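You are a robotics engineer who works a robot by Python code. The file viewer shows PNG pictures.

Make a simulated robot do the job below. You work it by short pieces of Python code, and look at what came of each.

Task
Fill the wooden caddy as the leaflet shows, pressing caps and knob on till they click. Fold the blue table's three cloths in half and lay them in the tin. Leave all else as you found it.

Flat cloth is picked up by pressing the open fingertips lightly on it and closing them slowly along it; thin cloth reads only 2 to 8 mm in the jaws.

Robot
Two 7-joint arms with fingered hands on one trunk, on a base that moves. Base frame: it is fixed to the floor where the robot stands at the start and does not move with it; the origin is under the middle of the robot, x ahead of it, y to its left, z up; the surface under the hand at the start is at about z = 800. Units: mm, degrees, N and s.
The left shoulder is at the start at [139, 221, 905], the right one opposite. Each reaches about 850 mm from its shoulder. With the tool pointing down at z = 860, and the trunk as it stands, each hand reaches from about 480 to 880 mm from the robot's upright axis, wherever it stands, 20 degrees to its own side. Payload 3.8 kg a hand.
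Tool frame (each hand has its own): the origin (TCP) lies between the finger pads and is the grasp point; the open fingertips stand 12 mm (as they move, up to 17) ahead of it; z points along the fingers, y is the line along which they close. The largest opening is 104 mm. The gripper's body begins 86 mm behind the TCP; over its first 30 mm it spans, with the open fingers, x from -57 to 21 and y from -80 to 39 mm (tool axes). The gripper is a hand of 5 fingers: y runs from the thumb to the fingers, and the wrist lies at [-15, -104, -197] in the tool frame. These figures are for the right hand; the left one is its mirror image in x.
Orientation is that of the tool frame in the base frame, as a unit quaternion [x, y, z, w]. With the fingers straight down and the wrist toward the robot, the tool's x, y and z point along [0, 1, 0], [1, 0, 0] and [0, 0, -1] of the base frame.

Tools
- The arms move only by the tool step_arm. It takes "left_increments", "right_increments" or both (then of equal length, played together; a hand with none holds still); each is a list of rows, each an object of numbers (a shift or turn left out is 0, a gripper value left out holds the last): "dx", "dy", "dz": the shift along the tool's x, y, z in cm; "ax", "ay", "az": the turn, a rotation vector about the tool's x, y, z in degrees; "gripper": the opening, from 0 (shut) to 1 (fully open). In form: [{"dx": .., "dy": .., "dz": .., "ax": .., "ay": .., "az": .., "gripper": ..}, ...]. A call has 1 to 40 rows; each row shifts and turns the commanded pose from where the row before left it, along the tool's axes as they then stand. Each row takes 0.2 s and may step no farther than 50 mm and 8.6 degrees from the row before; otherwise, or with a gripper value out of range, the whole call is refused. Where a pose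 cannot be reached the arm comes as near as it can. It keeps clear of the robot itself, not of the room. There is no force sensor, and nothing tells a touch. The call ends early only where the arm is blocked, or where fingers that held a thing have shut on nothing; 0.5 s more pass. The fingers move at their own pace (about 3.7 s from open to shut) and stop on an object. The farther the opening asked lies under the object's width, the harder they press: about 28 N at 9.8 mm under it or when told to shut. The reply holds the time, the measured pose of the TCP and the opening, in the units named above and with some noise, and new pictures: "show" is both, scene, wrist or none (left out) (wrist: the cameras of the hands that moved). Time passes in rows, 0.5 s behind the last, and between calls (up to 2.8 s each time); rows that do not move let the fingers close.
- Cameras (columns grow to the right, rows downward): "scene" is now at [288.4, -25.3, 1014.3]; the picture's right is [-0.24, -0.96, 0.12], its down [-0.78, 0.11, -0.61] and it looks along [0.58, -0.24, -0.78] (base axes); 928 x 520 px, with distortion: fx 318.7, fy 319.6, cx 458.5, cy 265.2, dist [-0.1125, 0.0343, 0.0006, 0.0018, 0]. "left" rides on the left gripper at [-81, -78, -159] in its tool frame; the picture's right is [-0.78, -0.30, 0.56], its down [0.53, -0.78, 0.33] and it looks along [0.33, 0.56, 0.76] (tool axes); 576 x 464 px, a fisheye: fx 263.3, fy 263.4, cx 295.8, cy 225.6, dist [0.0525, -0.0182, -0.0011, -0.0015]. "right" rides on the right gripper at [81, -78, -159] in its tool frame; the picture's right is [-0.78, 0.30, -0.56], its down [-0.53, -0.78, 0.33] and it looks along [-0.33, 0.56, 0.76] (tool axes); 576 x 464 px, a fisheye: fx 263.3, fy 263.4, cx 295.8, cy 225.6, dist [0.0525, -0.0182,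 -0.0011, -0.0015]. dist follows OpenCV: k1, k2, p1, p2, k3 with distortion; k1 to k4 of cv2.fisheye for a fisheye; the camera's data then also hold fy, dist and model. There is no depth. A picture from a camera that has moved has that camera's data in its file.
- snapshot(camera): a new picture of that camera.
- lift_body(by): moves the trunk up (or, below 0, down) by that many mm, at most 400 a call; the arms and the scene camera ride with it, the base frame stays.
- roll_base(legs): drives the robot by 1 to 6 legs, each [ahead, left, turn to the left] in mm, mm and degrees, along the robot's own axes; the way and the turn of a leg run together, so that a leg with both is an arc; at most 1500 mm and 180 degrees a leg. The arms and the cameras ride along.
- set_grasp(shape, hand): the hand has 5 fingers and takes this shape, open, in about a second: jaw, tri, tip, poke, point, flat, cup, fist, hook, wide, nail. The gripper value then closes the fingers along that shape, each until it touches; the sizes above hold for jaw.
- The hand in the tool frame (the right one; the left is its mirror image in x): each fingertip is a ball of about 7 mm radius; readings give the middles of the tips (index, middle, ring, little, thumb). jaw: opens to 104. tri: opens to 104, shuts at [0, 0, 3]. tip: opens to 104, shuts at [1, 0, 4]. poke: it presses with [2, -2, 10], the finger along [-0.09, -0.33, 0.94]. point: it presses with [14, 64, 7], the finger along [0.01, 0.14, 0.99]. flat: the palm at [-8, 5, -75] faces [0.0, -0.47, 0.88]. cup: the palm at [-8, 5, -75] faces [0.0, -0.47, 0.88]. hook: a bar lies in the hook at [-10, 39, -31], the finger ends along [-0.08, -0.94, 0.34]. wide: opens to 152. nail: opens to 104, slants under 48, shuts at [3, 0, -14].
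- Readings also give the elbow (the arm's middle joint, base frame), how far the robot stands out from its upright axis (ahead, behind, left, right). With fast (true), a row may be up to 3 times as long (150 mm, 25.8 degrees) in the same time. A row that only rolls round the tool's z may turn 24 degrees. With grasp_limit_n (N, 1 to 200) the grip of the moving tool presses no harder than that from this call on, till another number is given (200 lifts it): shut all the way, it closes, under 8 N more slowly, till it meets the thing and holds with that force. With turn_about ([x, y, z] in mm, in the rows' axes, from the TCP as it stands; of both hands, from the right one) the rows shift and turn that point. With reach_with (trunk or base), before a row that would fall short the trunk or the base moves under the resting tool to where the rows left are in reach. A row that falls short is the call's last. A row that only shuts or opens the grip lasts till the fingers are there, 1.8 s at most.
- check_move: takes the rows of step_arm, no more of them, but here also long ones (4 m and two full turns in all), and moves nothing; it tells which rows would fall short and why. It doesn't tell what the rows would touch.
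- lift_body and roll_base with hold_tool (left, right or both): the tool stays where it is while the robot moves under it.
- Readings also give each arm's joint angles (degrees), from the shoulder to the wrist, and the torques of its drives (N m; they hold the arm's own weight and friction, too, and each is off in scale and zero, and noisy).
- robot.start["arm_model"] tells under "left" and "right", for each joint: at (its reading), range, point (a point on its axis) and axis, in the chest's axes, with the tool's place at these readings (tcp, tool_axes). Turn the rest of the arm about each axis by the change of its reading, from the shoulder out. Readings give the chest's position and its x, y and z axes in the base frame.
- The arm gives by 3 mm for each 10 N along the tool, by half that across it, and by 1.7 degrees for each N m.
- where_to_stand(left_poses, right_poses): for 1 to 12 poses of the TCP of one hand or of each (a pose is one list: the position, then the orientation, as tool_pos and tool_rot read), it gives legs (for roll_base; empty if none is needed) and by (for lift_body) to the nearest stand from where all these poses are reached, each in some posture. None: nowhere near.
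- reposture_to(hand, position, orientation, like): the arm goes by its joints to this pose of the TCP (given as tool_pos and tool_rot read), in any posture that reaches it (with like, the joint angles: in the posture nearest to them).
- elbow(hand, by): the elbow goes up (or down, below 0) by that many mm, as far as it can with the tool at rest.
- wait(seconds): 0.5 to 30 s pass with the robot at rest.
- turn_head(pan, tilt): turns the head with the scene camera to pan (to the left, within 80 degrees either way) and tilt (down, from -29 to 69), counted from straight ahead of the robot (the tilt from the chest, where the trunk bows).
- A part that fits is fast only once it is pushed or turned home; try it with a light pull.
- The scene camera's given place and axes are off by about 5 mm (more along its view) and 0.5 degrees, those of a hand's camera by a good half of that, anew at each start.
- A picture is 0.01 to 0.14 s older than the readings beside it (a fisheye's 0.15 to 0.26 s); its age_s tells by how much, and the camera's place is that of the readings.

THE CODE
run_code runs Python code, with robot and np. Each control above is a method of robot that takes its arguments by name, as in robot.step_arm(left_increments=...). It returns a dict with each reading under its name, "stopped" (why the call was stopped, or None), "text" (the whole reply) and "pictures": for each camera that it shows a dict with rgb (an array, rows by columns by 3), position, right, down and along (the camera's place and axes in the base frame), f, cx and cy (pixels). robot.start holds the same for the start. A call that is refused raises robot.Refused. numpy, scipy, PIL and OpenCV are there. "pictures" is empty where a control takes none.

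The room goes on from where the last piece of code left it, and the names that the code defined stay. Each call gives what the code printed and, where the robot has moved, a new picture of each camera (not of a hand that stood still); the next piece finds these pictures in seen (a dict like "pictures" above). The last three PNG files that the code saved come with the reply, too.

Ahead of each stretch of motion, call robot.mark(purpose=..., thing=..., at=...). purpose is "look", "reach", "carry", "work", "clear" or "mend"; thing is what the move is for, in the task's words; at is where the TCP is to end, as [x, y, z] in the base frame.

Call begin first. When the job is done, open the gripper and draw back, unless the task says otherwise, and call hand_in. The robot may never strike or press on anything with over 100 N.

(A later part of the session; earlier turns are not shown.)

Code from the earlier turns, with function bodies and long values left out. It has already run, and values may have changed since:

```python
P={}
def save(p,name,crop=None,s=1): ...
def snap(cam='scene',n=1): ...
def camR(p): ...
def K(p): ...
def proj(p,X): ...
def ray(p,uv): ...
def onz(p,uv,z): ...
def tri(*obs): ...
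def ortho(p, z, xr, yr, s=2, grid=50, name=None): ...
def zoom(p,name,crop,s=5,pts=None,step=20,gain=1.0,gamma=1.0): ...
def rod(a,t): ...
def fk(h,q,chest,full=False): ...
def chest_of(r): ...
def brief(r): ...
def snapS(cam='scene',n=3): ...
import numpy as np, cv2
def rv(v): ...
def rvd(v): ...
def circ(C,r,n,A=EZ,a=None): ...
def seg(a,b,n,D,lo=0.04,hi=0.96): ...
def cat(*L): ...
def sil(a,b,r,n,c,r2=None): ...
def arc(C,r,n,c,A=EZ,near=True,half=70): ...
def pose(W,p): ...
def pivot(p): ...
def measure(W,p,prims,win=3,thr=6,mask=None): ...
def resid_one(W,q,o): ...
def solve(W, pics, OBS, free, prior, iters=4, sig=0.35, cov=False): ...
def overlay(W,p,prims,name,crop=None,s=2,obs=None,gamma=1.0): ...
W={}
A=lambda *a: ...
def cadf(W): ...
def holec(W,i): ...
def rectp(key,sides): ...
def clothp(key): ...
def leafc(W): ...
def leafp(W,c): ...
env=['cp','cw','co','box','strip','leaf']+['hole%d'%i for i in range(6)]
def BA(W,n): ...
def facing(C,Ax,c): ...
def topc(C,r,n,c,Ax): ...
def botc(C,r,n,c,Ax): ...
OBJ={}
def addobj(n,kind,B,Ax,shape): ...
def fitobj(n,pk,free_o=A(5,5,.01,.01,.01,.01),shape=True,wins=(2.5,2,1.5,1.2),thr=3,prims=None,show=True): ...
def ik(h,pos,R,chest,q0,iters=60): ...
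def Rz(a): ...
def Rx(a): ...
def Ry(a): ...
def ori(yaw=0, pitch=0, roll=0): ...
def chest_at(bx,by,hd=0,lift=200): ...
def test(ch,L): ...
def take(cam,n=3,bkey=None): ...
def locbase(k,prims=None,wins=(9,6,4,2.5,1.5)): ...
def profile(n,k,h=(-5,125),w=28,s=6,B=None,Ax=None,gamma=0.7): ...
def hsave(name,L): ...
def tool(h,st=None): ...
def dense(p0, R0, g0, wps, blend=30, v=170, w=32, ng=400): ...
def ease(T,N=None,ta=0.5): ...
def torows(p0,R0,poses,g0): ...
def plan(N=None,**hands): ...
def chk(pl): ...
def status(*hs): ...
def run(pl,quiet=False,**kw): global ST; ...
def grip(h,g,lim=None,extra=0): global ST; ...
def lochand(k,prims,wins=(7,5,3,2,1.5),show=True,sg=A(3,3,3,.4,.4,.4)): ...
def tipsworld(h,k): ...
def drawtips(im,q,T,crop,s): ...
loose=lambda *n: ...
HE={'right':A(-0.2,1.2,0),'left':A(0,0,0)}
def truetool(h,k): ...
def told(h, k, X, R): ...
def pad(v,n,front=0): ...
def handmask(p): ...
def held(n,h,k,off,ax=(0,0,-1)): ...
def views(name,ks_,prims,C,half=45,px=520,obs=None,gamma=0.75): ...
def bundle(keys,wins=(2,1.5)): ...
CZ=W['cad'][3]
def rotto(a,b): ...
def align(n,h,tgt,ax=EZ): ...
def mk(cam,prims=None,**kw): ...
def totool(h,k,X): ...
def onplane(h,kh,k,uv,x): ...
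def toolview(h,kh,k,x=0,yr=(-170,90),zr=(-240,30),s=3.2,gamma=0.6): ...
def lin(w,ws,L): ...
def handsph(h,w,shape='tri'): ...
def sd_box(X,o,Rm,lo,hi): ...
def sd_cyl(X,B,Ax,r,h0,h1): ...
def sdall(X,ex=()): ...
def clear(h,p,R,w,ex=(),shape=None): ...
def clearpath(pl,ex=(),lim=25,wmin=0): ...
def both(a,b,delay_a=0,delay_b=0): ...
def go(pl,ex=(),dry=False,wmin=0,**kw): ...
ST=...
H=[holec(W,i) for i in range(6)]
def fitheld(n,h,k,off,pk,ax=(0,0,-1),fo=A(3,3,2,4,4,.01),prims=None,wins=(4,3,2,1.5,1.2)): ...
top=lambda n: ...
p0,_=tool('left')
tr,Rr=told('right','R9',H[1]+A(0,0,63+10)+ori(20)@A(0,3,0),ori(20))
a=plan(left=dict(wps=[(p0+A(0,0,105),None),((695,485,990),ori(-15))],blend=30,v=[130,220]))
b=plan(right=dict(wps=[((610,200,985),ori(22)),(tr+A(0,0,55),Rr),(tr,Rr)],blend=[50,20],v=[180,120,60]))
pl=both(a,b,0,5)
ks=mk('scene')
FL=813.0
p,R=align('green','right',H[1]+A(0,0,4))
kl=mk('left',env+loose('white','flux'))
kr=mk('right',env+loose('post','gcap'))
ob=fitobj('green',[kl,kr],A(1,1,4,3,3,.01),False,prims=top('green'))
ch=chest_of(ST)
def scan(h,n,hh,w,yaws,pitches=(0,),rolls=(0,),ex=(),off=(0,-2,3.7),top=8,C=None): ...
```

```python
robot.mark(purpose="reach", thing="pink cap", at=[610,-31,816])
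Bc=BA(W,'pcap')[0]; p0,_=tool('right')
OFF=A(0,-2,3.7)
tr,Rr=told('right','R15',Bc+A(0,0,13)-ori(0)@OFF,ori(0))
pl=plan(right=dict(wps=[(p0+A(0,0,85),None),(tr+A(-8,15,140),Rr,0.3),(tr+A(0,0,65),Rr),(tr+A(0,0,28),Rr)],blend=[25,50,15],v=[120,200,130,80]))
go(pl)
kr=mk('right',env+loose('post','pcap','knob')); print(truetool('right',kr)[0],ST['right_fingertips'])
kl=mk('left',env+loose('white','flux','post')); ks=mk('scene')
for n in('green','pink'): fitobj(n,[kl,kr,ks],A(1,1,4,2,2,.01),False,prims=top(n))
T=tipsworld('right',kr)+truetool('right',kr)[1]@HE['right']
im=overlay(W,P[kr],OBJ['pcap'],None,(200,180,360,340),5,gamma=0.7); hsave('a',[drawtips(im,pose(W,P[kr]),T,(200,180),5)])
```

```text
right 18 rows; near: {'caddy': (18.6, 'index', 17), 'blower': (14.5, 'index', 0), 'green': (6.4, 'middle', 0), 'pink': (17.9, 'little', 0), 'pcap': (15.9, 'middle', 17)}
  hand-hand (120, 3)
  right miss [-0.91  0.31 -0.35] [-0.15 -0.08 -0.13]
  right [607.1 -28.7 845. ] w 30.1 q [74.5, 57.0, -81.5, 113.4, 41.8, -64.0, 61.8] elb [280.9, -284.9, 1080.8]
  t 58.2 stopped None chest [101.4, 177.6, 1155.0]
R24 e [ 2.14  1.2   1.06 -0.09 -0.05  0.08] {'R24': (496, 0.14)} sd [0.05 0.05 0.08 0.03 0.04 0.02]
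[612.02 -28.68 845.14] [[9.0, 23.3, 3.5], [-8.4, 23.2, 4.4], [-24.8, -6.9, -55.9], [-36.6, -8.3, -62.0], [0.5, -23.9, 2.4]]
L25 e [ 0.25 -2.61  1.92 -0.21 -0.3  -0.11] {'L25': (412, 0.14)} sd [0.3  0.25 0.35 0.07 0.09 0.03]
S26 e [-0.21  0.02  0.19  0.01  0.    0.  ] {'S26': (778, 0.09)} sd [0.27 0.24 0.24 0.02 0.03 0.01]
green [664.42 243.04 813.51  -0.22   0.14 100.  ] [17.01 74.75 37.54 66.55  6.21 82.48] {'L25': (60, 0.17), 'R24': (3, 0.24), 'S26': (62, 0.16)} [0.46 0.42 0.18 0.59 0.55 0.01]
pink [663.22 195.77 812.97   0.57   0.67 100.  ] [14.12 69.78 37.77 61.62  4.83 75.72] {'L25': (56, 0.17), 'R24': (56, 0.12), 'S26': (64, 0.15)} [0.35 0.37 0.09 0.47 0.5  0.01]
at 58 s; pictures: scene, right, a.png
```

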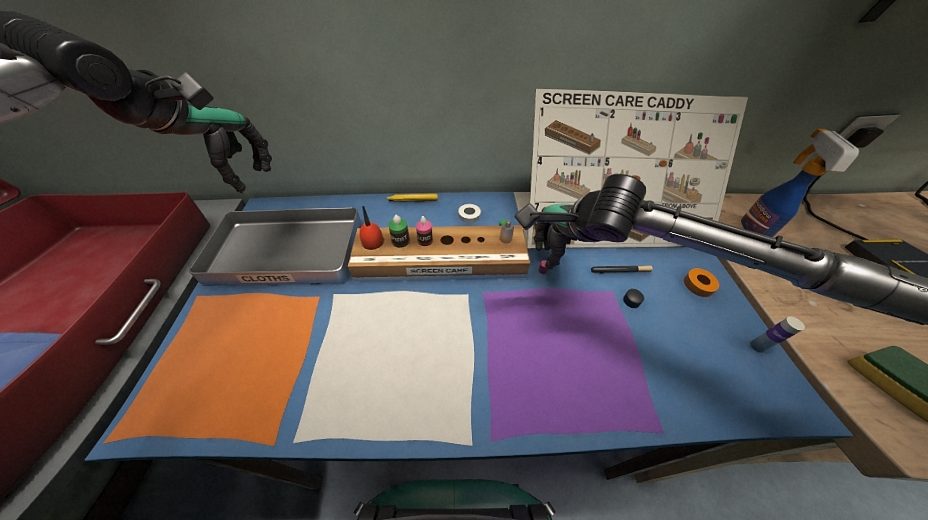

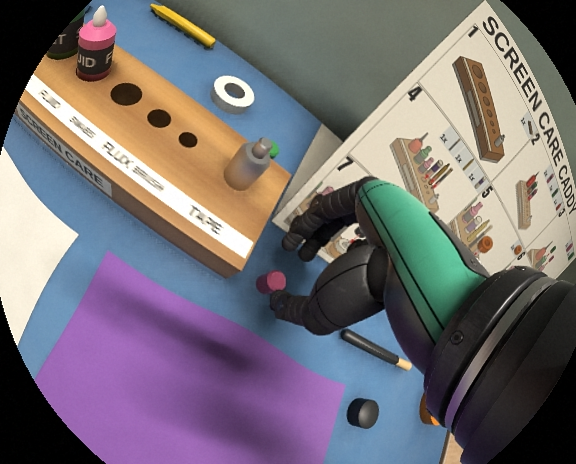

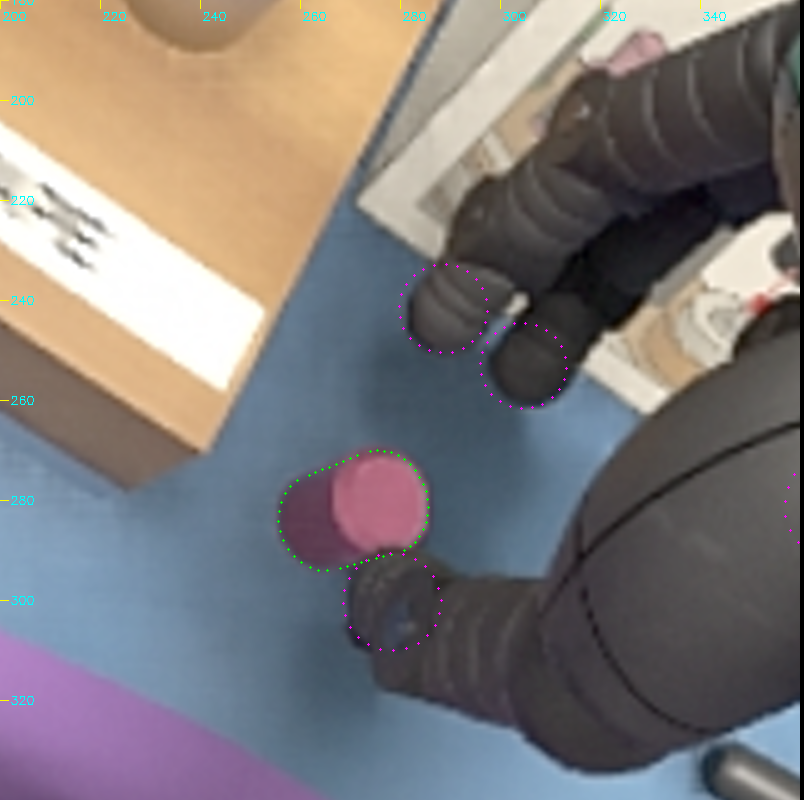

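```python
OFF=A(0,-0.5,3.7)
tr,Rr=told('right',kr,Bc+A(0,0,13)-ori(0)@OFF,ori(0))
if go(plan(right=dict(wps=[(tr+A(0,0,16),Rr),(tr,Rr)],v=60,blend=6))):
    grip('right',0,16,1)
kr=mk('right',env+loose('post','knob'))
P[kr]['mask']=None
ob=fitobj('pcap',[kr],A(3,3,.1,3,3,.01),False)
p,R=truetool('right',kr); print((BA(W,'pcap')[0]-p)@R)
views('a',[kr],OBJ['pcap'],Bc+A(0,0,15),35,700,None)
```

```text
right 5 rows; near: {'caddy': (18.1, 'index', 4), 'pcap': (4.7, 'index', 2), 'table': (5.8, 'middle', 4)}
  hand-hand (382, 0)
  right miss [-0.32  0.18  0.68] [ 0.07 -0.05 -0.09]
  right [605.8 -31.  816.5] w 30.1 q [71.5, 56.4, -82.6, 111.6, 38.3, -61.2, 63.0] elb [280.0, -283.0, 1069.9]
  t 59.7 stopped None chest [101.2, 177.5, 1155.0]
  right width 8.4 [[8.7, 8.2, 4.5], [-9.5, 12.3, 2.9], [-24.4, -6.8, -63.2], [-35.7, -7.1, -68.3], [-1.6, -12.1, 2.9]] None
R27 e [ 2.07  1.49 -0.06 -0.14 -0.12  0.1 ] {'R27': (397, 0.17)} sd [0.06 0.04 0.08 0.04 0.07 0.03]
pcap [611.36 -31.59 799.28   4.93  -3.39 100.  ] [ 8.69 21.59] {'R27': (43, 0.24)} [0.21 0.2  0.1  1.57 1.5  0.01]
[-0.7   0.68 15.95]
at 62 s; pictures: scene, right, a.png
```

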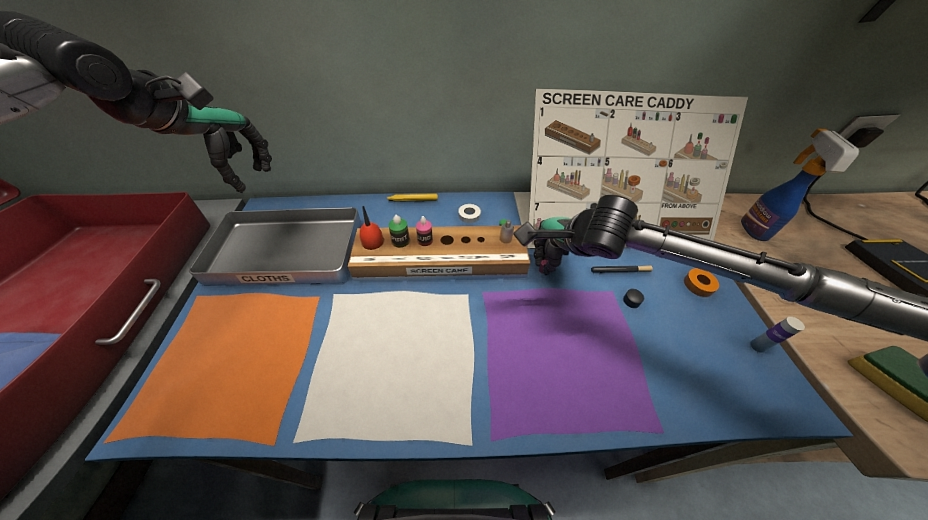

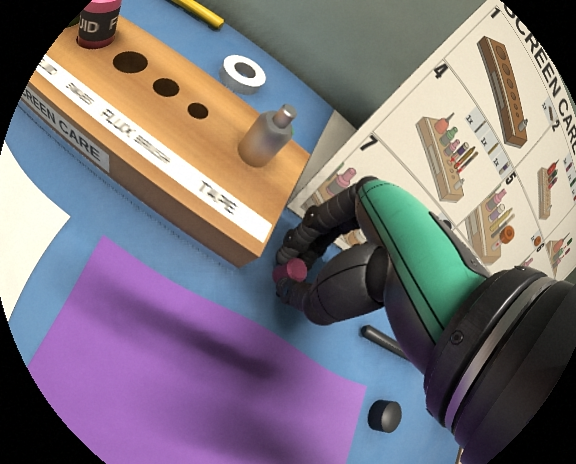

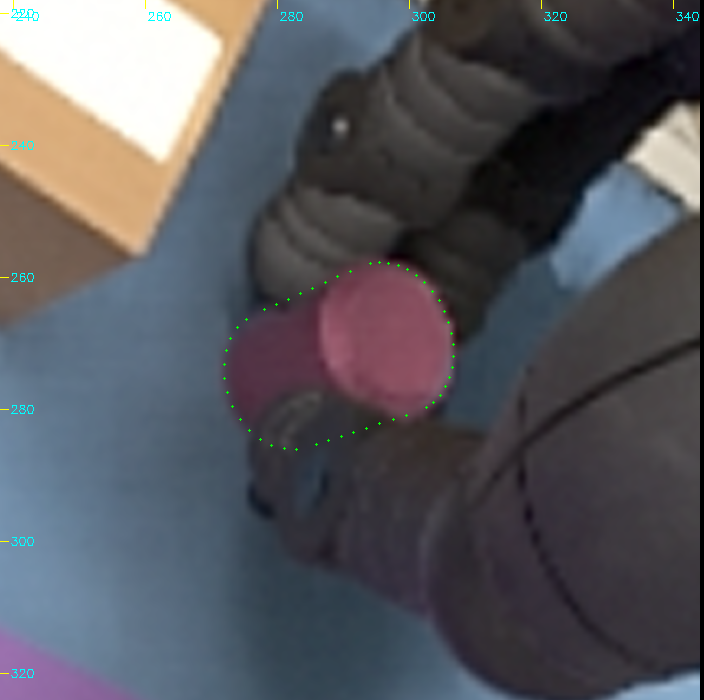

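```python
robot.mark(purpose="carry", thing="pink cap", at=[663,196,905])
p0,_=tool('right'); Bn=BA(W,'pink')[0]+BA(W,'pink')[1]*85
tr,Rr=told('right','R20',A(Bn[0],Bn[1],912+16),ori(12))
pl=plan(right=dict(wps=[(p0+A(0,0,125),None),(tr+A(-5,-10,28),Rr),(tr,Rr)],blend=[45,20],v=[130,170,60]),left=dict(wps=[((690,425,995),ori(-18))]))
go(pl,ex=('pcap',),wmin=10)
print(ST['right_fingertips'])
kl=mk('left',env+loose('white','flux','post')); kr=mk('right',env+loose('post','white','gcap')); ks=mk('scene')
P[kr]['mask']=None
ob=fitheld('pcap','right',kr,(-0.7,0.7,16),[kl,kr,ks],fo=A(3,3,2,6,6,.01),wins=(3,2,1.5,1.2))
ob2=fitobj('pink',[kl,kr,ks],A(1,1,1,2,2,.01),False,prims=top('pink'))
views('a',[kr,kl,ks],OBJ['pcap']+top('pink'),A(Bn[0],Bn[1],912),32,520,ob)
```

```text
right 16 rows; near: {'table': (11.2, 'middle', 0), 'caddy': (18.9, 'index', 0), 'pink': (14.0, 'middle', 15)}
  left 16 rows; near: {}
  hand-hand (107, 14)
  right miss [-0.1   0.24 -0.24] [-0.17 -0.13 -0.19]
  left miss [-0.6  0.5 -0.2] [ 0.29 -0.21 -0.14]
  right [659.2 196.  928.5] w 8.8 q [87.0, 18.5, -81.0, 90.2, 48.8, -74.4, 57.7] elb [404.0, -128.8, 1100.1]
  left [689.4 425.5 994.8] w 41.6 q [82.7, 64.6, -64.4, 99.3, 73.3, -67.5, 19.3] elb [319.1, 638.0, 1122.9]
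  t 65.1 stopped None chest [101.4, 177.7, 1154.9]
[[10.5, 8.7, 4.7], [-9.5, 12.3, 2.9], [-24.5, -3.4, -66.0], [-36.9, -5.9, -71.2], [-0.2, -12.1, 2.4]]
L28 e [ 0.08 -2.16  1.75 -0.21 -0.27 -0.12] {'L28': (452, 0.17)} sd [0.28 0.28 0.36 0.08 0.09 0.03]
R29 e [ 1.47  0.98  2.4  -0.05 -0.06  0.03] {'R29': (527, 0.15)} sd [0.15 0.18 0.16 0.07 0.09 0.03]
S30 e [-0.18  0.06  0.23  0.    0.01  0.  ] {'S30': (775, 0.1)} sd [0.27 0.24 0.24 0.02 0.03 0.02]
guess [664.5  195.82 913.99  -0.27   0.22 100.  ]
pcap [664.08 196.07 913.7    6.24  -0.05 100.  ] [ 8.69 21.59] {'L28': (44, 0.24), 'R29': (42, 0.49), 'S30': (46, 0.5)} [0.21 0.19 0.23 1.5  1.32 0.01]
in tool [-0.37  0.33 16.29] [ -1.59   6.3  -99.79]
pink [663.24 196.34 813.18   0.18   0.03 100.  ] [14.12 69.78 37.77 61.62  4.83 75.72] {'L28': (59, 0.19), 'R29': (62, 0.18), 'S30': (64, 0.17)} [0.32 0.35 0.22 0.45 0.49 0.01]
at 65 s; pictures: scene, right, left, a.png
```

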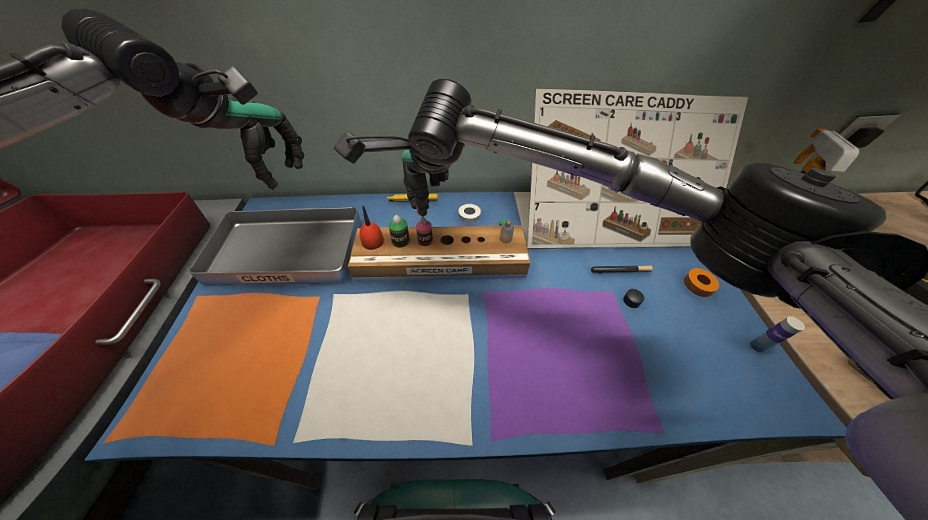

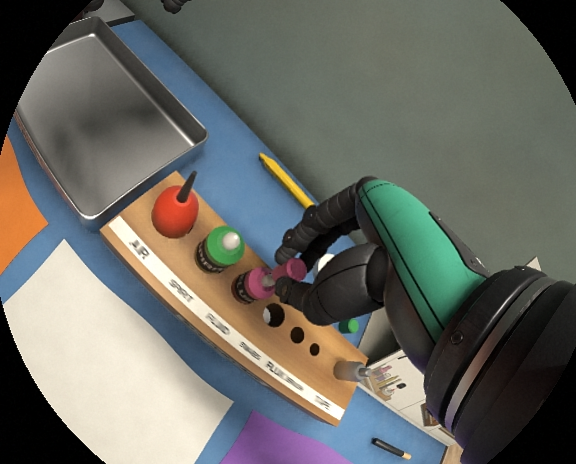

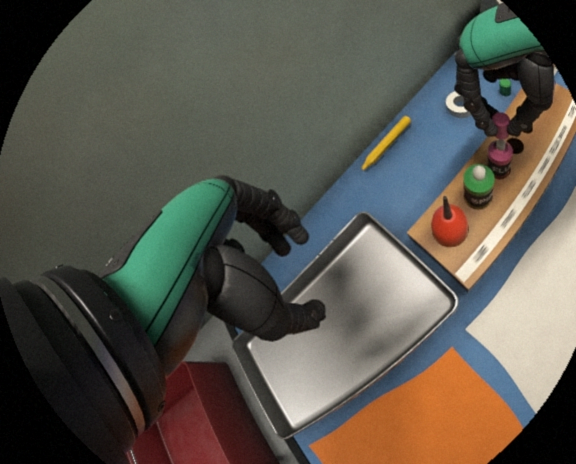

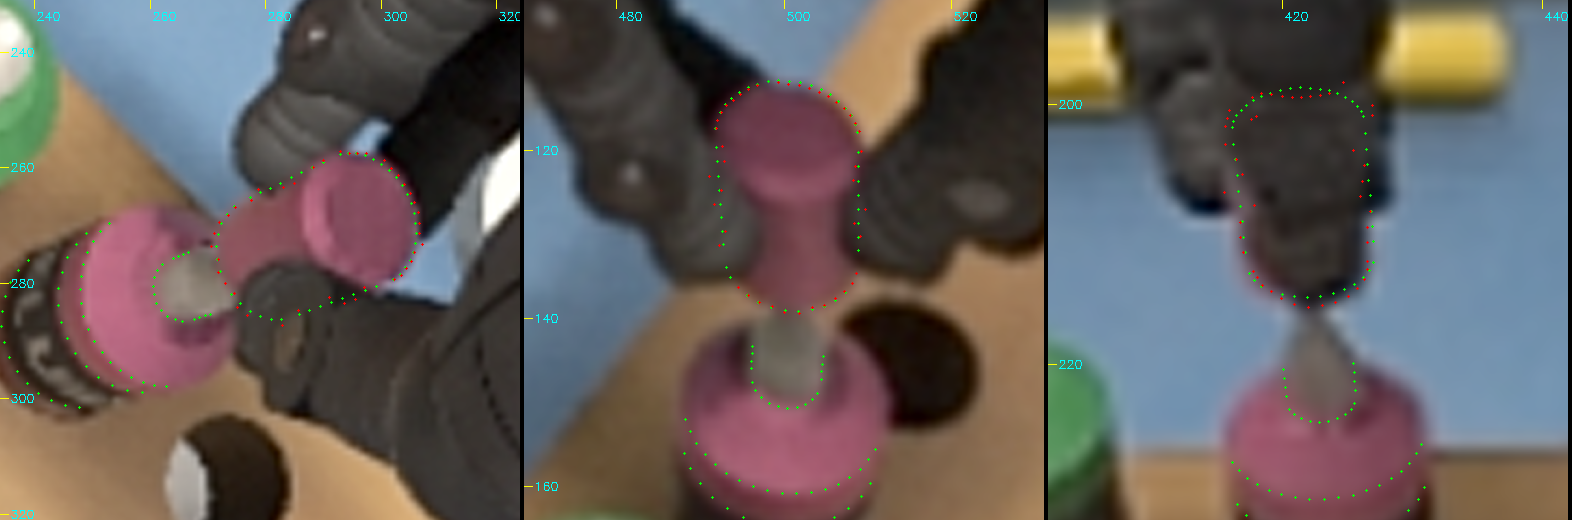

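```python
W['o_pcap'][3:]=(5.2,-0.5,100)
Bp,Ap=BA(W,'pink'); seat=Bp+Ap*75.7
p,R=align('pcap','right',seat+A(0,0,18))
run(plan(right=dict(wps=[(p,R),(p+A(0,0,-13),R)],blend=2,v=[12,20])))
tq0=np.array(ST['right_joint torques'])
robot.mark(purpose="work", thing="pink cap", at=(p+A(0,0,-24)).round().tolist())
run(plan(right=dict(wps=[(p+A(0,0,-24),R)],v=12,start=(p+A(0,0,-13),R))))
CMD={'right':(p+A(0,0,-24),R)}
print(tq0,ST['right_joint torques'],ST['right_fingertips'])
kl=mk('left',env+loose('white','flux','post')); kr=mk('right',env+loose('post','white','gcap')); P[kr]['mask']=None
ob=fitheld('pcap','right',kr,(-0.4,0.3,16),[kl,kr],fo=A(2,2,3,4,4,.01),wins=(3,2,1.5,1.2))
ob2=fitobj('pink',[kl,kr],A(1,1,1,2,2,.01),False,prims=top('pink')[:3])
views('a',[kr,kl],OBJ['pcap']+top('pink')[:3],seat+A(0,0,5),32,700,ob)
```

```text
right miss [ 0.27  0.13 -0.01] [0.07 0.35 0.09]
  right [658.  196.5 908.4] w 8.8 q [84.9, 19.3, -82.8, 92.2, 43.6, -72.4, 60.4] elb [400.1, -132.1, 1088.9]
  t 67.1 stopped None chest [101.4, 177.6, 1154.9]
  right miss [0.87 0.33 6.19] [ 0.27 -0.12  0.26]
  right [658.6 196.7 903.6] w 9.4 q [84.2, 19.3, -83.0, 92.1, 42.7, -71.6, 60.7] elb [399.0, -133.0, 1086.0]
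  t 68.9 stopped None chest [100.4, 177.4, 1155.1]
[13.53 -0.55  5.82  0.88 -0.47  0.37  0.06] [8.29, 0.28, 2.43, 0.68, 0.41, -0.13, 0.03] [[8.7, 9.3, 2.8], [-8.8, 11.0, 2.6], [-24.5, -3.4, -66.0], [-36.9, -5.9, -71.2], [-0.1, -12.2, 1.8]]
L31 e [-0.16 -2.32  1.53 -0.23 -0.27 -0.09] {'L31': (437, 0.17)} sd [0.27 0.26 0.36 0.08 0.08 0.03]
R32 e [ 0.99  1.78  0.43 -0.09 -0.07  0.03] {'R32': (490, 0.15)} sd [0.11 0.14 0.14 0.07 0.08 0.03]
guess [663.88 197.54 887.32  -5.67   0.29  99.84]
pcap [663.13 197.27 889.16  -1.14   1.19  99.84] [ 8.69 21.59] {'L31': (40, 0.19), 'R32': (45, 0.26)} [0.24 0.19 0.3  1.36 1.16 0.01]
in tool [-0.53 -0.39 14.12] [ -0.06   4.62 -99.89]
pink [663.29 196.84 813.04  -0.56   0.78 100.  ] [14.12 69.78 37.77 61.62  4.83 75.72] {'L31': (39, 0.09), 'R32': (46, 0.17)} [0.36 0.37 0.46 0.51 0.59 0.01]
at 69 s; pictures: scene, right, a.png
```

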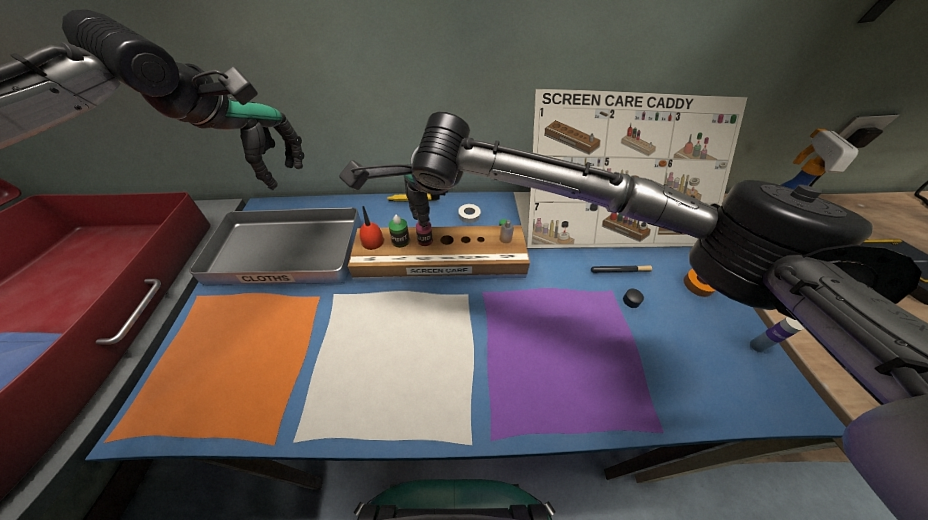

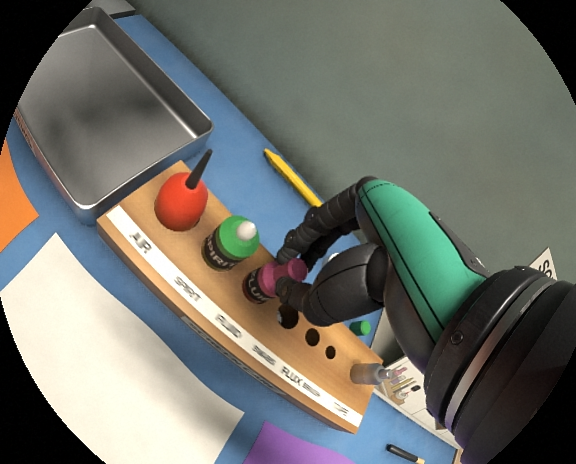

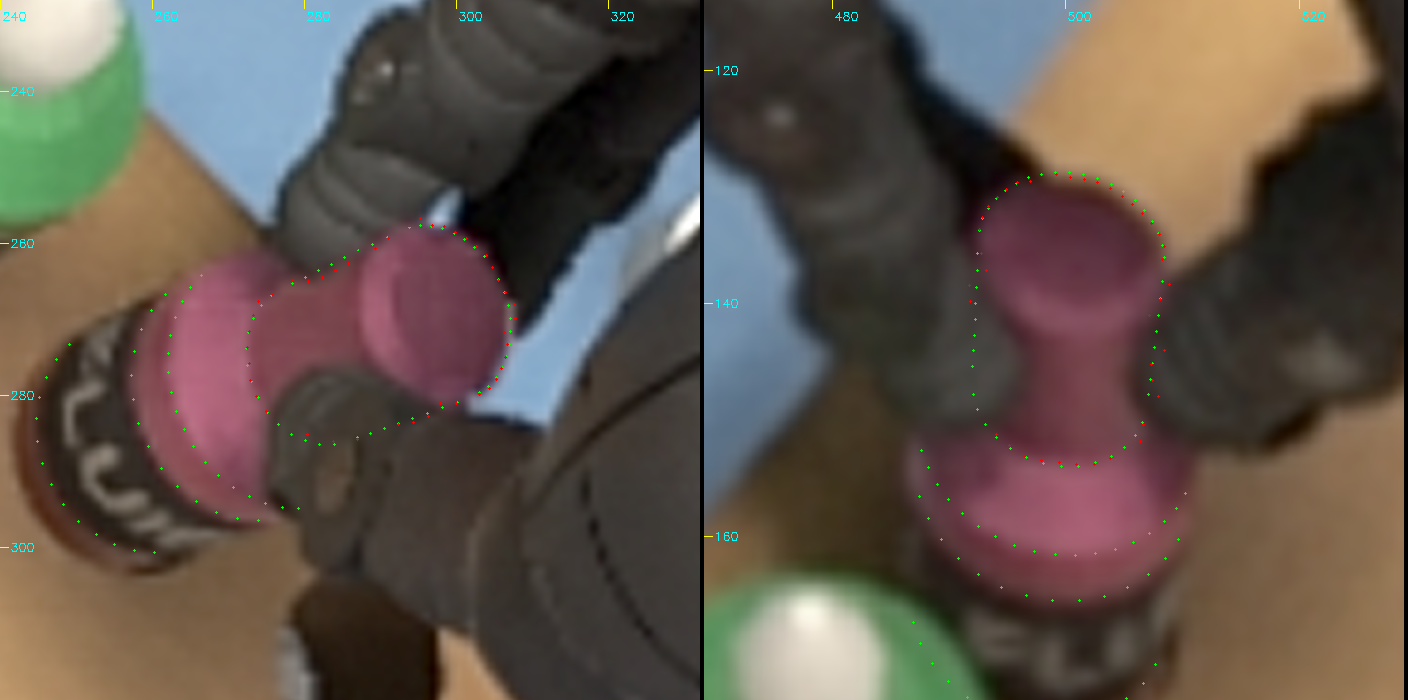

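```python
pc,Rc=CMD['right']
run(plan(right=dict(wps=[(pc+A(0,0,12.5),Rc)],v=20,start=(pc,Rc)))); CMD['right']=(pc+A(0,0,12.5),Rc)
kl=mk('left',env+loose('white','flux','post')); kr=mk('right',env+loose('post','white','gcap')); P[kr]['mask']=None
ob=fitheld('pcap','right',kr,(-0.4,0,15),[kl,kr],fo=A(2,2,3,4,4,.01),wins=(3,2,1.5,1.2))
W['o_pink'][2]+=2.5
ob2=fitobj('pink',[kl,kr],A(1,1,5,2,2,.01),False,prims=top('pink')[:3],wins=(3,2,1.5))
views('a',[kr,kl],OBJ['pcap']+top('pink')[:3],seat+A(0,0,0),36,700,ob)
```

```text
right miss [-0.23 -0.07  0.09] [0.15 0.27 0.09]
  right [657.5 196.3 910. ] w 9.4 q [84.7, 19.4, -82.4, 92.5, 43.5, -72.7, 60.2] elb [400.0, -133.0, 1088.0]
  t 70.3 stopped None chest [101.7, 177.7, 1154.8]
L33 e [-0.18 -2.3   1.65 -0.16 -0.32 -0.1 ] {'L33': (422, 0.16)} sd [0.29 0.29 0.37 0.09 0.09 0.03]
R34 e [ 1.48  1.45 -0.38 -0.01 -0.08  0.07] {'R34': (500, 0.17)} sd [0.12 0.15 0.14 0.07 0.08 0.03]
guess [662.81 196.73 893.87  -5.01   0.36  99.87]
pcap [662.53 196.1  894.2   -1.07   0.96  99.87] [ 8.69 21.59] {'L33': (42, 0.27), 'R34': (40, 0.17)} [0.25 0.21 0.31 1.43 1.2  0.01]
in tool [-0.96 -0.39 14.66] [ -0.23   3.98 -99.92]
pink [662.37 195.77 817.85  -0.23   0.37 100.  ] [14.12 69.78 37.77 61.62  4.83 75.72] {'L33': (45, 0.12), 'R34': (45, 0.17)} [0.38 0.41 0.54 0.58 0.6  0.01]
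at 70 s; pictures: scene, right, a.png
```

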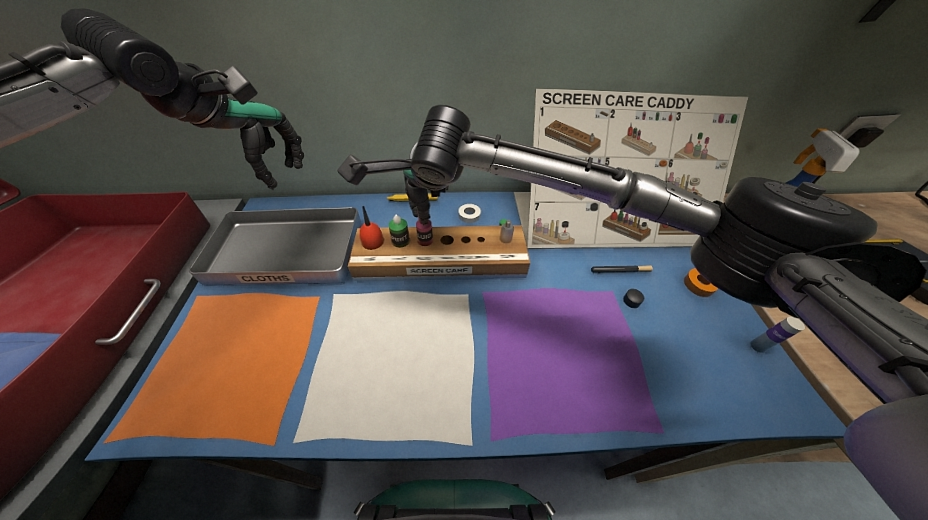

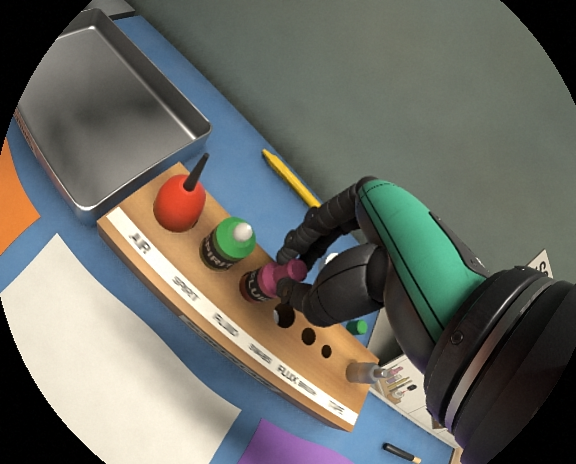

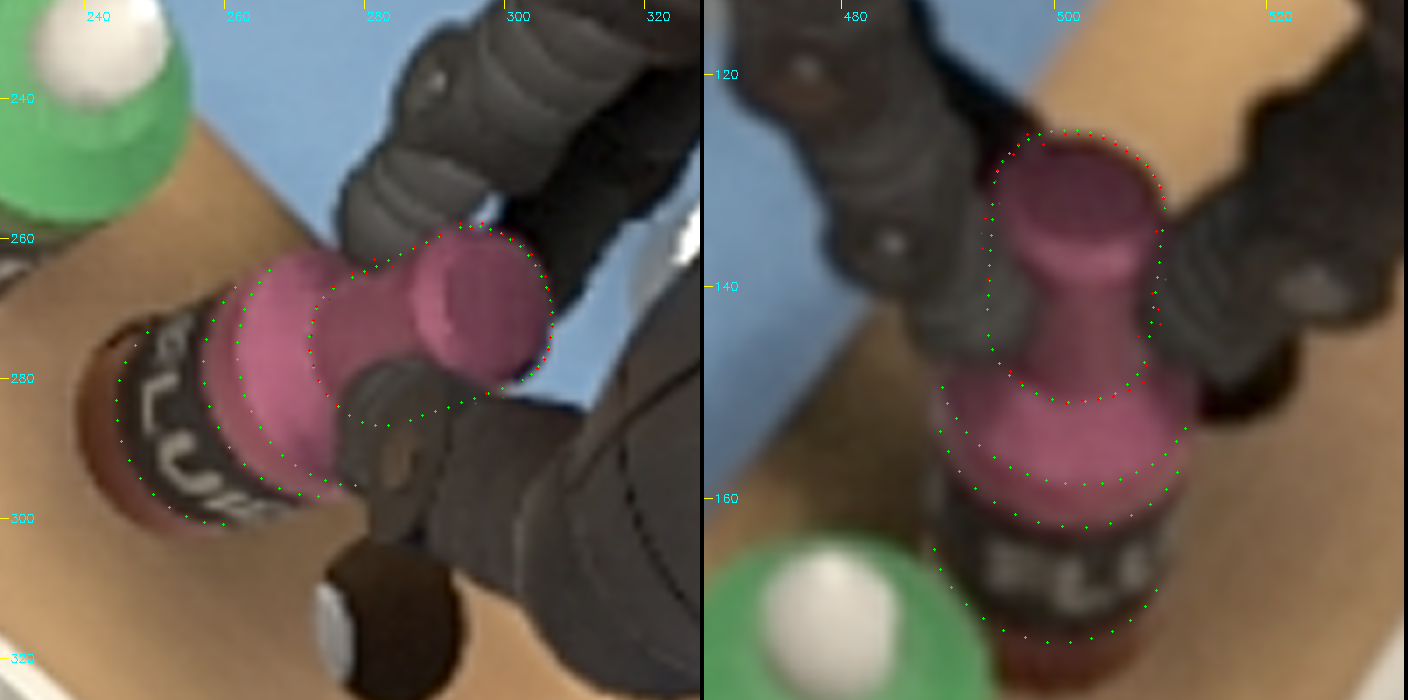

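```python
p0,R0=tool('right')
run(plan(right=dict(wps=[(p0+A(0,0,-5.3),None)],v=20)))
robot.mark(purpose="clear", thing="pink cap", at=[640,150,970])
grip('right',0.33)
W['o_pink']=np.r_[H[2][:2],FL,0,0,100.]; W['o_pcap']=np.r_[H[2][:2],FL+76,0,0,100.]
bx,by,hd=88.5,176,-3.75
for lf in(200,160):
    ch=chest_at(90.5,171.5+0*by,hd,lf); print(lf,ch[0])
    ch=(chest_of(ST)[0]+chest_at(0,0,hd,lf)[0]-chest_at(0,0,hd,200)[0],ch[1])
    scan('left','gcap',13,28,(-75,-68,-60,-52),(0,5),(0,-5,-10),top=7,off=(0,-0.5,3.7))
```

```text
right miss [-0.2 -0.1 -0.2] [-0.09  0.07 -0.  ]
  right [657.3 196.2 904.5] w 9.1 q [84.2, 19.3, -82.6, 92.3, 43.0, -72.3, 60.4] elb [399.1, -133.0, 1086.1]
  t 71.4 stopped None chest [101.7, 177.6, 1154.8]
  right width 36.8 [[8.7, 24.2, 3.1], [-9.3, 25.6, 4.2], [-24.8, -6.7, -56.4], [-36.8, -8.5, -61.9], [0.2, -24.8, 3.6]] None
200 [ 101.78  170.76 1154.3 ]
(17.4, -75, 5, -10, 37, 17, [('leaflet', (17.4, 'palm')), ('caddy', (19.4, 'thumb')), ('white', (35.7, 'thumb'))])
(14.6, -68, 0, -10, 33, 15, [('leaflet', (14.6, 'palm')), ('caddy', (16.9, 'thumb')), ('white', (40.6, 'thumb'))])
(14.6, -68, 5, -10, 21, 15, [('caddy', (14.6, 'thumb')), ('leaflet', (19.4, 'palm')), ('white', (39.7, 'thumb'))])
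(13.3, -75, 5, -5, 24, 16, [('leaflet', (13.3, 'palm')), ('caddy', (16.5, 'thumb')), ('white', (37.2, 'thumb'))])
(12.1, -60, 0, -10, 15, 12, [('caddy', (12.1, 'thumb')), ('leaflet', (18.0, 'palm')), ('white', (39.6, 'little'))])
(11.8, -75, 0, -10, 45, 16, [('leaflet', (11.8, 'palm')), ('caddy', (21.2, 'thumb')), ('white', (37.0, 'thumb'))])
(11.8, -68, 5, -5, 4, 9, [('caddy', (11.8, 'thumb')), ('leaflet', (14.3, 'palm')), ('post', (39.8, 'thumb'))])
160 [ 120.24  169.55 1108.12]
(17.4, -75, 5, -10, 4, 9, [('leaflet', (17.4, 'palm')), ('caddy', (19.4, 'thumb')), ('white', (35.7, 'thumb'))])
(14.6, -68, 0, -10, 2, 8, [('leaflet', (14.6, 'palm')), ('caddy', (16.9, 'thumb')), ('white', (40.6, 'thumb'))])
(14.6, -68, 5, -10, 0, 18, [('caddy', (14.6, 'thumb')), ('leaflet', (19.4, 'palm')), ('white', (39.7, 'thumb'))])
(13.3, -75, 5, -5, 0, 17, [('leaflet', (13.3, 'palm')), ('caddy', (16.5, 'thumb')), ('white', (37.2, 'thumb'))])
(12.1, -60, 0, -10, 0, 18, [('caddy', (12.1, 'thumb')), ('leaflet', (18.0, 'palm')), ('white', (39.6, 'little'))])
(11.8, -75, 0, -10, 17, 13, [('leaflet', (11.8, 'palm')), ('caddy', (21.2, 'thumb')), ('white', (37.0, 'thumb'))])
(11.8, -68, 5, -5, 0, 23, [('caddy', (11.8, 'thumb')), ('leaflet', (14.3, 'palm')), ('post', (39.8, 'thumb'))])
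at 73 s; pictures: scene, right
```

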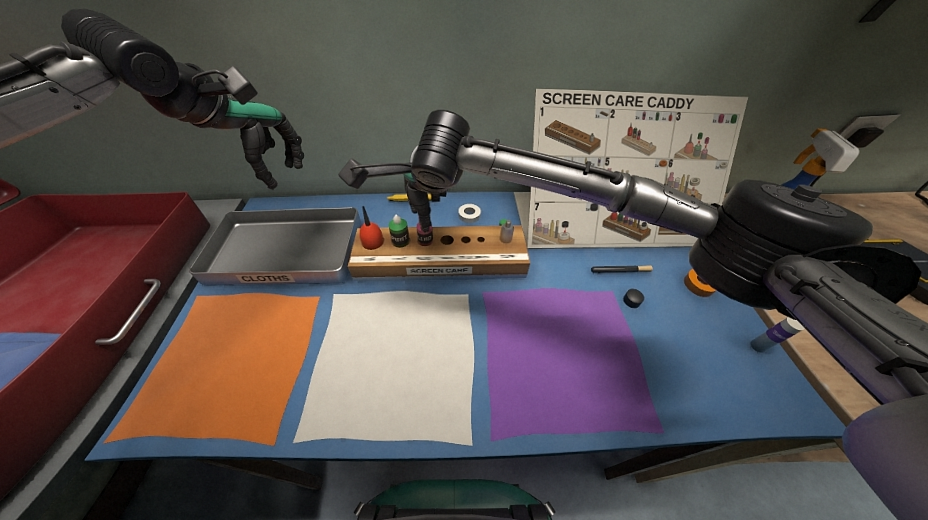

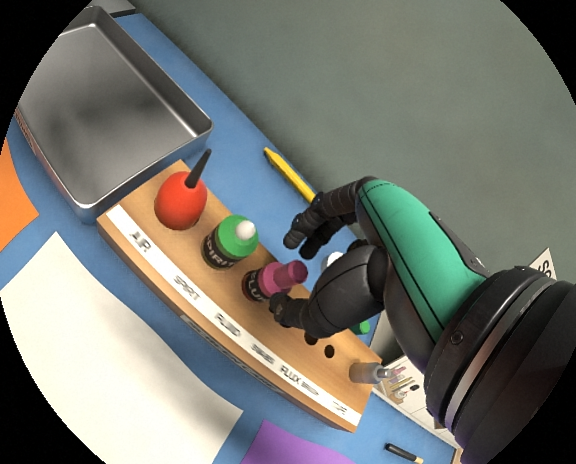

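```python
robot.mark(purpose="reach", thing="green cap", at=[732,28,816])
Bs=BA(W,'swabs')[0]; Bc=BA(W,'gcap')[0]; p0,_=tool('right')
RG=ori(-66,4,-6); pg=Bc+A(0,0,12.5)-RG@OFF
a=plan(right=dict(wps=[(p0+A(0,0,60),None),((540,-80,965),ori(5),0.42),(Bs+A(0,0,150),ori(-8)),(Bs+A(-3,3,108),None)],blend=[22,100,25],v=[110,230,230,100]))
b=plan(left=dict(wps=[((735,170,985),ori(-50,3,-3),0.28),(pg+A(0,42,95),RG)],blend=60,v=[170,120]))
pl=both(a,b,0,6); go(pl)
ST=robot.lift_body(by=-40,hold_tool='both'); status()
ST=robot.turn_head(pan=0,tilt=35)
kl=mk('left',env+loose('white','gcap','post','pcap')+top('pink')[:3]); kr=mk('right',env+loose('swabs','orange','knob')); ks=mk('scene')
print(truetool('left',kl)[0]-pg)
ob=fitobj('gcap',['r0','r1','l1','R6','L12','L14','L17','R29',kl])
views('a',[kl,'L17'],OBJ['gcap'],Bc+A(0,0,10),40,600,ob)
```

```text
right 22 rows; near: {'green': (18.7, 'index', 0), 'pink': (9.1, 'middle', 0), 'pcap': (5.4, 'middle', 0), 'swabs': (19.4, 'middle', 20)}
  left 22 rows; near: {}
  hand-hand (100, 3)
  right miss [ 0.95 -1.21 -1.96] [ 0.14 -0.33  0.13]
  left miss [-1.81 -1.11  1.63] [-0.22 -0.16 -0.24]
  right [ 413.5 -371.8  905.3] w 44.4 q [82.2, 119.7, -88.6, 116.8, 90.7, -38.3, 1.6] elb [-4.9, -306.0, 1183.0]
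  left [730.4  69.1 912.1] w 28.3 q [82.8, 4.9, -65.3, 44.0, 88.4, -61.0, -31.3] elb [440.9, 375.0, 1086.1]
  t 78.1 stopped None chest [101.3, 177.5, 1155.5]
  left [730.1  68.6 913.4] w 28.3 q [88.8, 9.2, -66.4, 53.3, 88.7, -63.4, -23.8] elb [458.9, 396.1, 1057.1]
  right [ 413.8 -371.9  906.2] w 44.4 q [85.4, 124.2, -81.8, 119.1, 96.2, -44.4, -1.1] elb [-10.0, -295.0, 1148.0]
  t 79.5 stopped None chest [115.5, 176.4, 1113.5]
L35 e [ 0.72 -2.05  3.   -0.41  0.05 -0.1 ] {'L35': (529, 0.23)} sd [0.07 0.08 0.12 0.04 0.04 0.02]
R36 e [ 1.01 -0.91 -1.02 -0.27  0.05  0.13] {'R36': (304, 0.1)} sd [0.15 0.25 0.31 0.08 0.06 0.05]
S37 e [-0.04  0.13  0.08  0.01  0.01 -0.01] {'S37': (777, 0.09)} sd [0.23 0.2  0.2  0.02 0.03 0.01]
[-2.61 36.96 97.52]
gcap [731.83  28.21 799.26  -0.    -0.   100.  ] [10.3  20.75] {'r0': (49, 0.18), 'r1': (50, 0.11), 'l1': (50, 0.21), 'R6': (45, 0.12), 'L12': (50, 0.19), 'L14': (50, 0.14), 'L17': (50, 0.12), 'R29': (50, 0.18), 'L35': (50, 0.25)} [0.06 0.06 0.01 0.01 0.01 0.01]
at 81 s; pictures: scene, right, left, a.png
```

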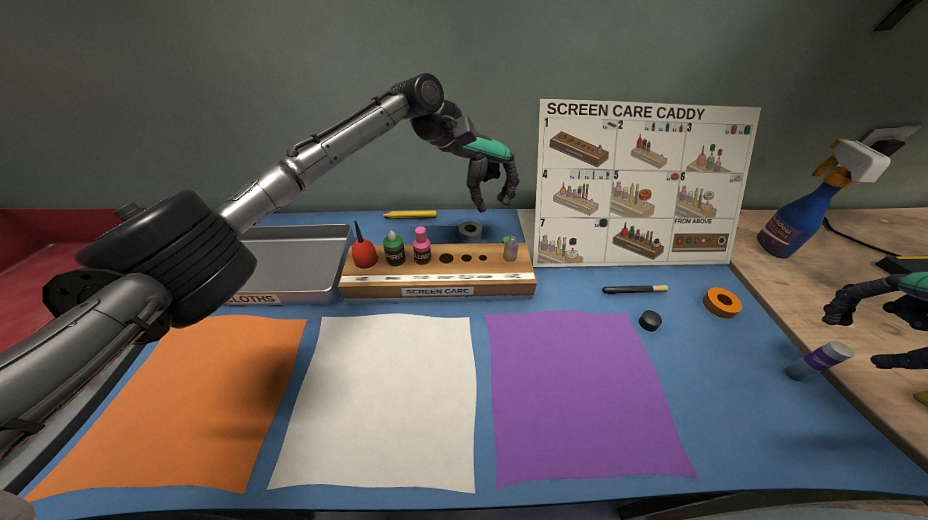

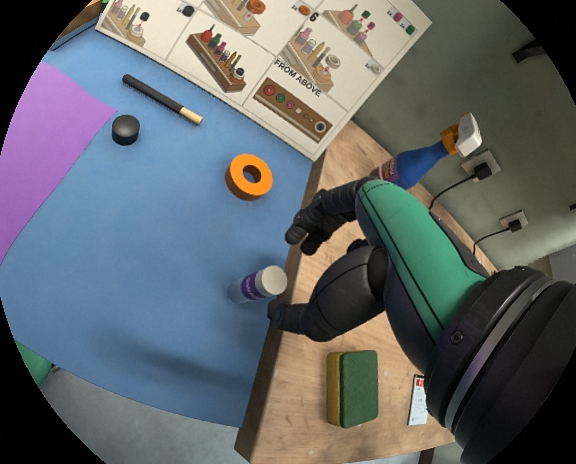

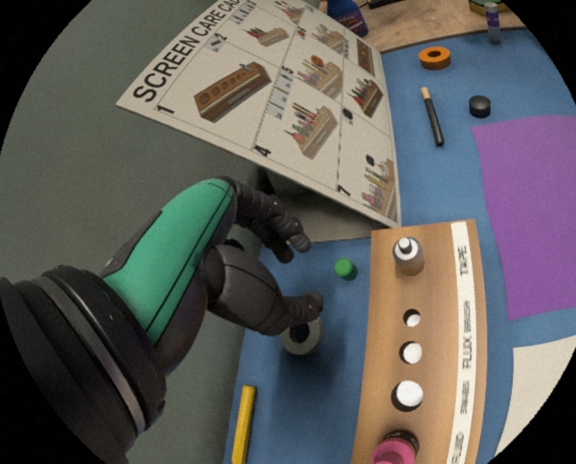

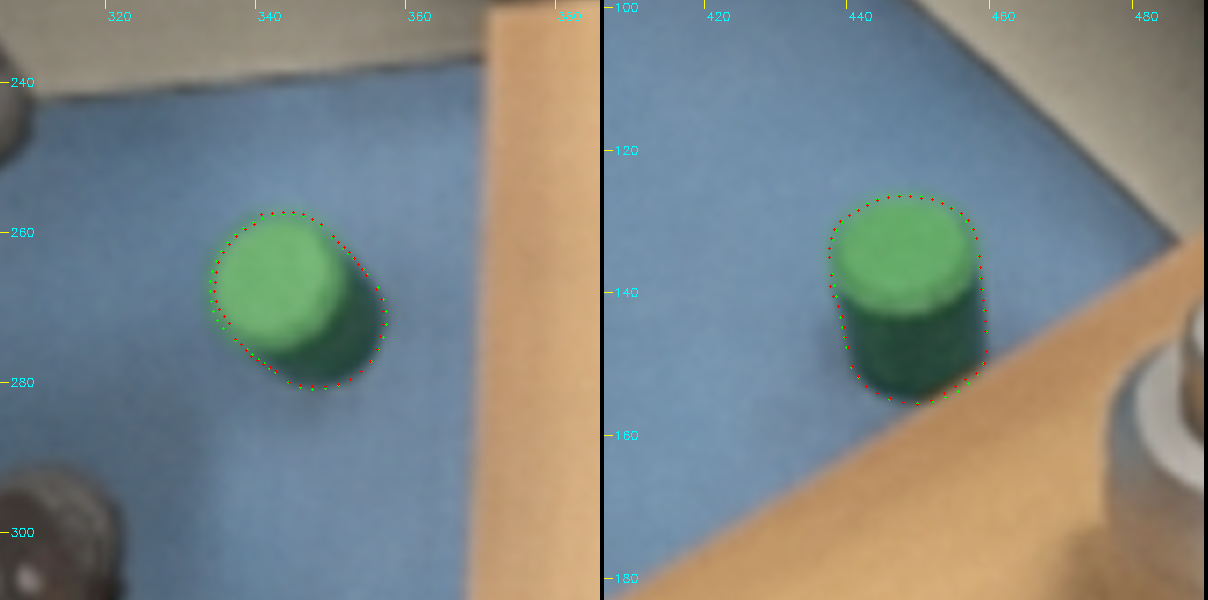

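```python
def tipsT(h,k):
    p,R=truetool(h,k); return p+np.array(P[k]['st'][h+'_fingertips'])@R.T
T=tipsT('left',kl)
im1=drawtips(overlay(W,P[kl],[],None,(255,205,355,335),6,gamma=0.7),pose(W,P[kl]),T,(255,205),6)
im2=drawtips(overlay(W,P[ks],[],None,(460,160,535,225),10,gamma=0.6),pose(W,P[ks]),T,(460,160),10)
hsave('a',[im1,im2])
pt,Rt=told('left',kl,pg,RG)
pl=plan(left=dict(wps=[(pt+A(0,32,52),Rt,0.31),(pt+A(0,1,27),Rt)],blend=14,v=[70,50]))
go(pl,dry=True)
for z in(27,20,10,0): print(z,sorted(clear('left',pg+A(0,0,z),RG,32).items(),key=lambda t:t[1][0])[:4])
```

```text
left 10 rows; near: {'caddy': (16.8, 'thumb', 9), 'leaflet': (13.1, 'index', 9), 'gcap': (13.7, 'middle', 9)}
  hand-hand (452, 9)
27 [('leaflet', (9.3, 'index')), ('gcap', (13.6, 'thumb')), ('caddy', (16.4, 'thumb')), ('table', (31.5, 'thumb'))]
20 [('gcap', (9.0, 'thumb')), ('leaflet', (11.1, 'index')), ('caddy', (14.5, 'thumb')), ('table', (24.5, 'thumb'))]
10 [('gcap', (6.5, 'thumb')), ('caddy', (12.9, 'thumb')), ('leaflet', (13.4, 'palm')), ('table', (14.5, 'thumb'))]
0 [('table', (4.5, 'thumb')), ('gcap', (6.5, 'thumb')), ('caddy', (11.0, 'thumb')), ('leaflet', (14.5, 'palm'))]
at 81 s; pictures: scene, a.png
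```

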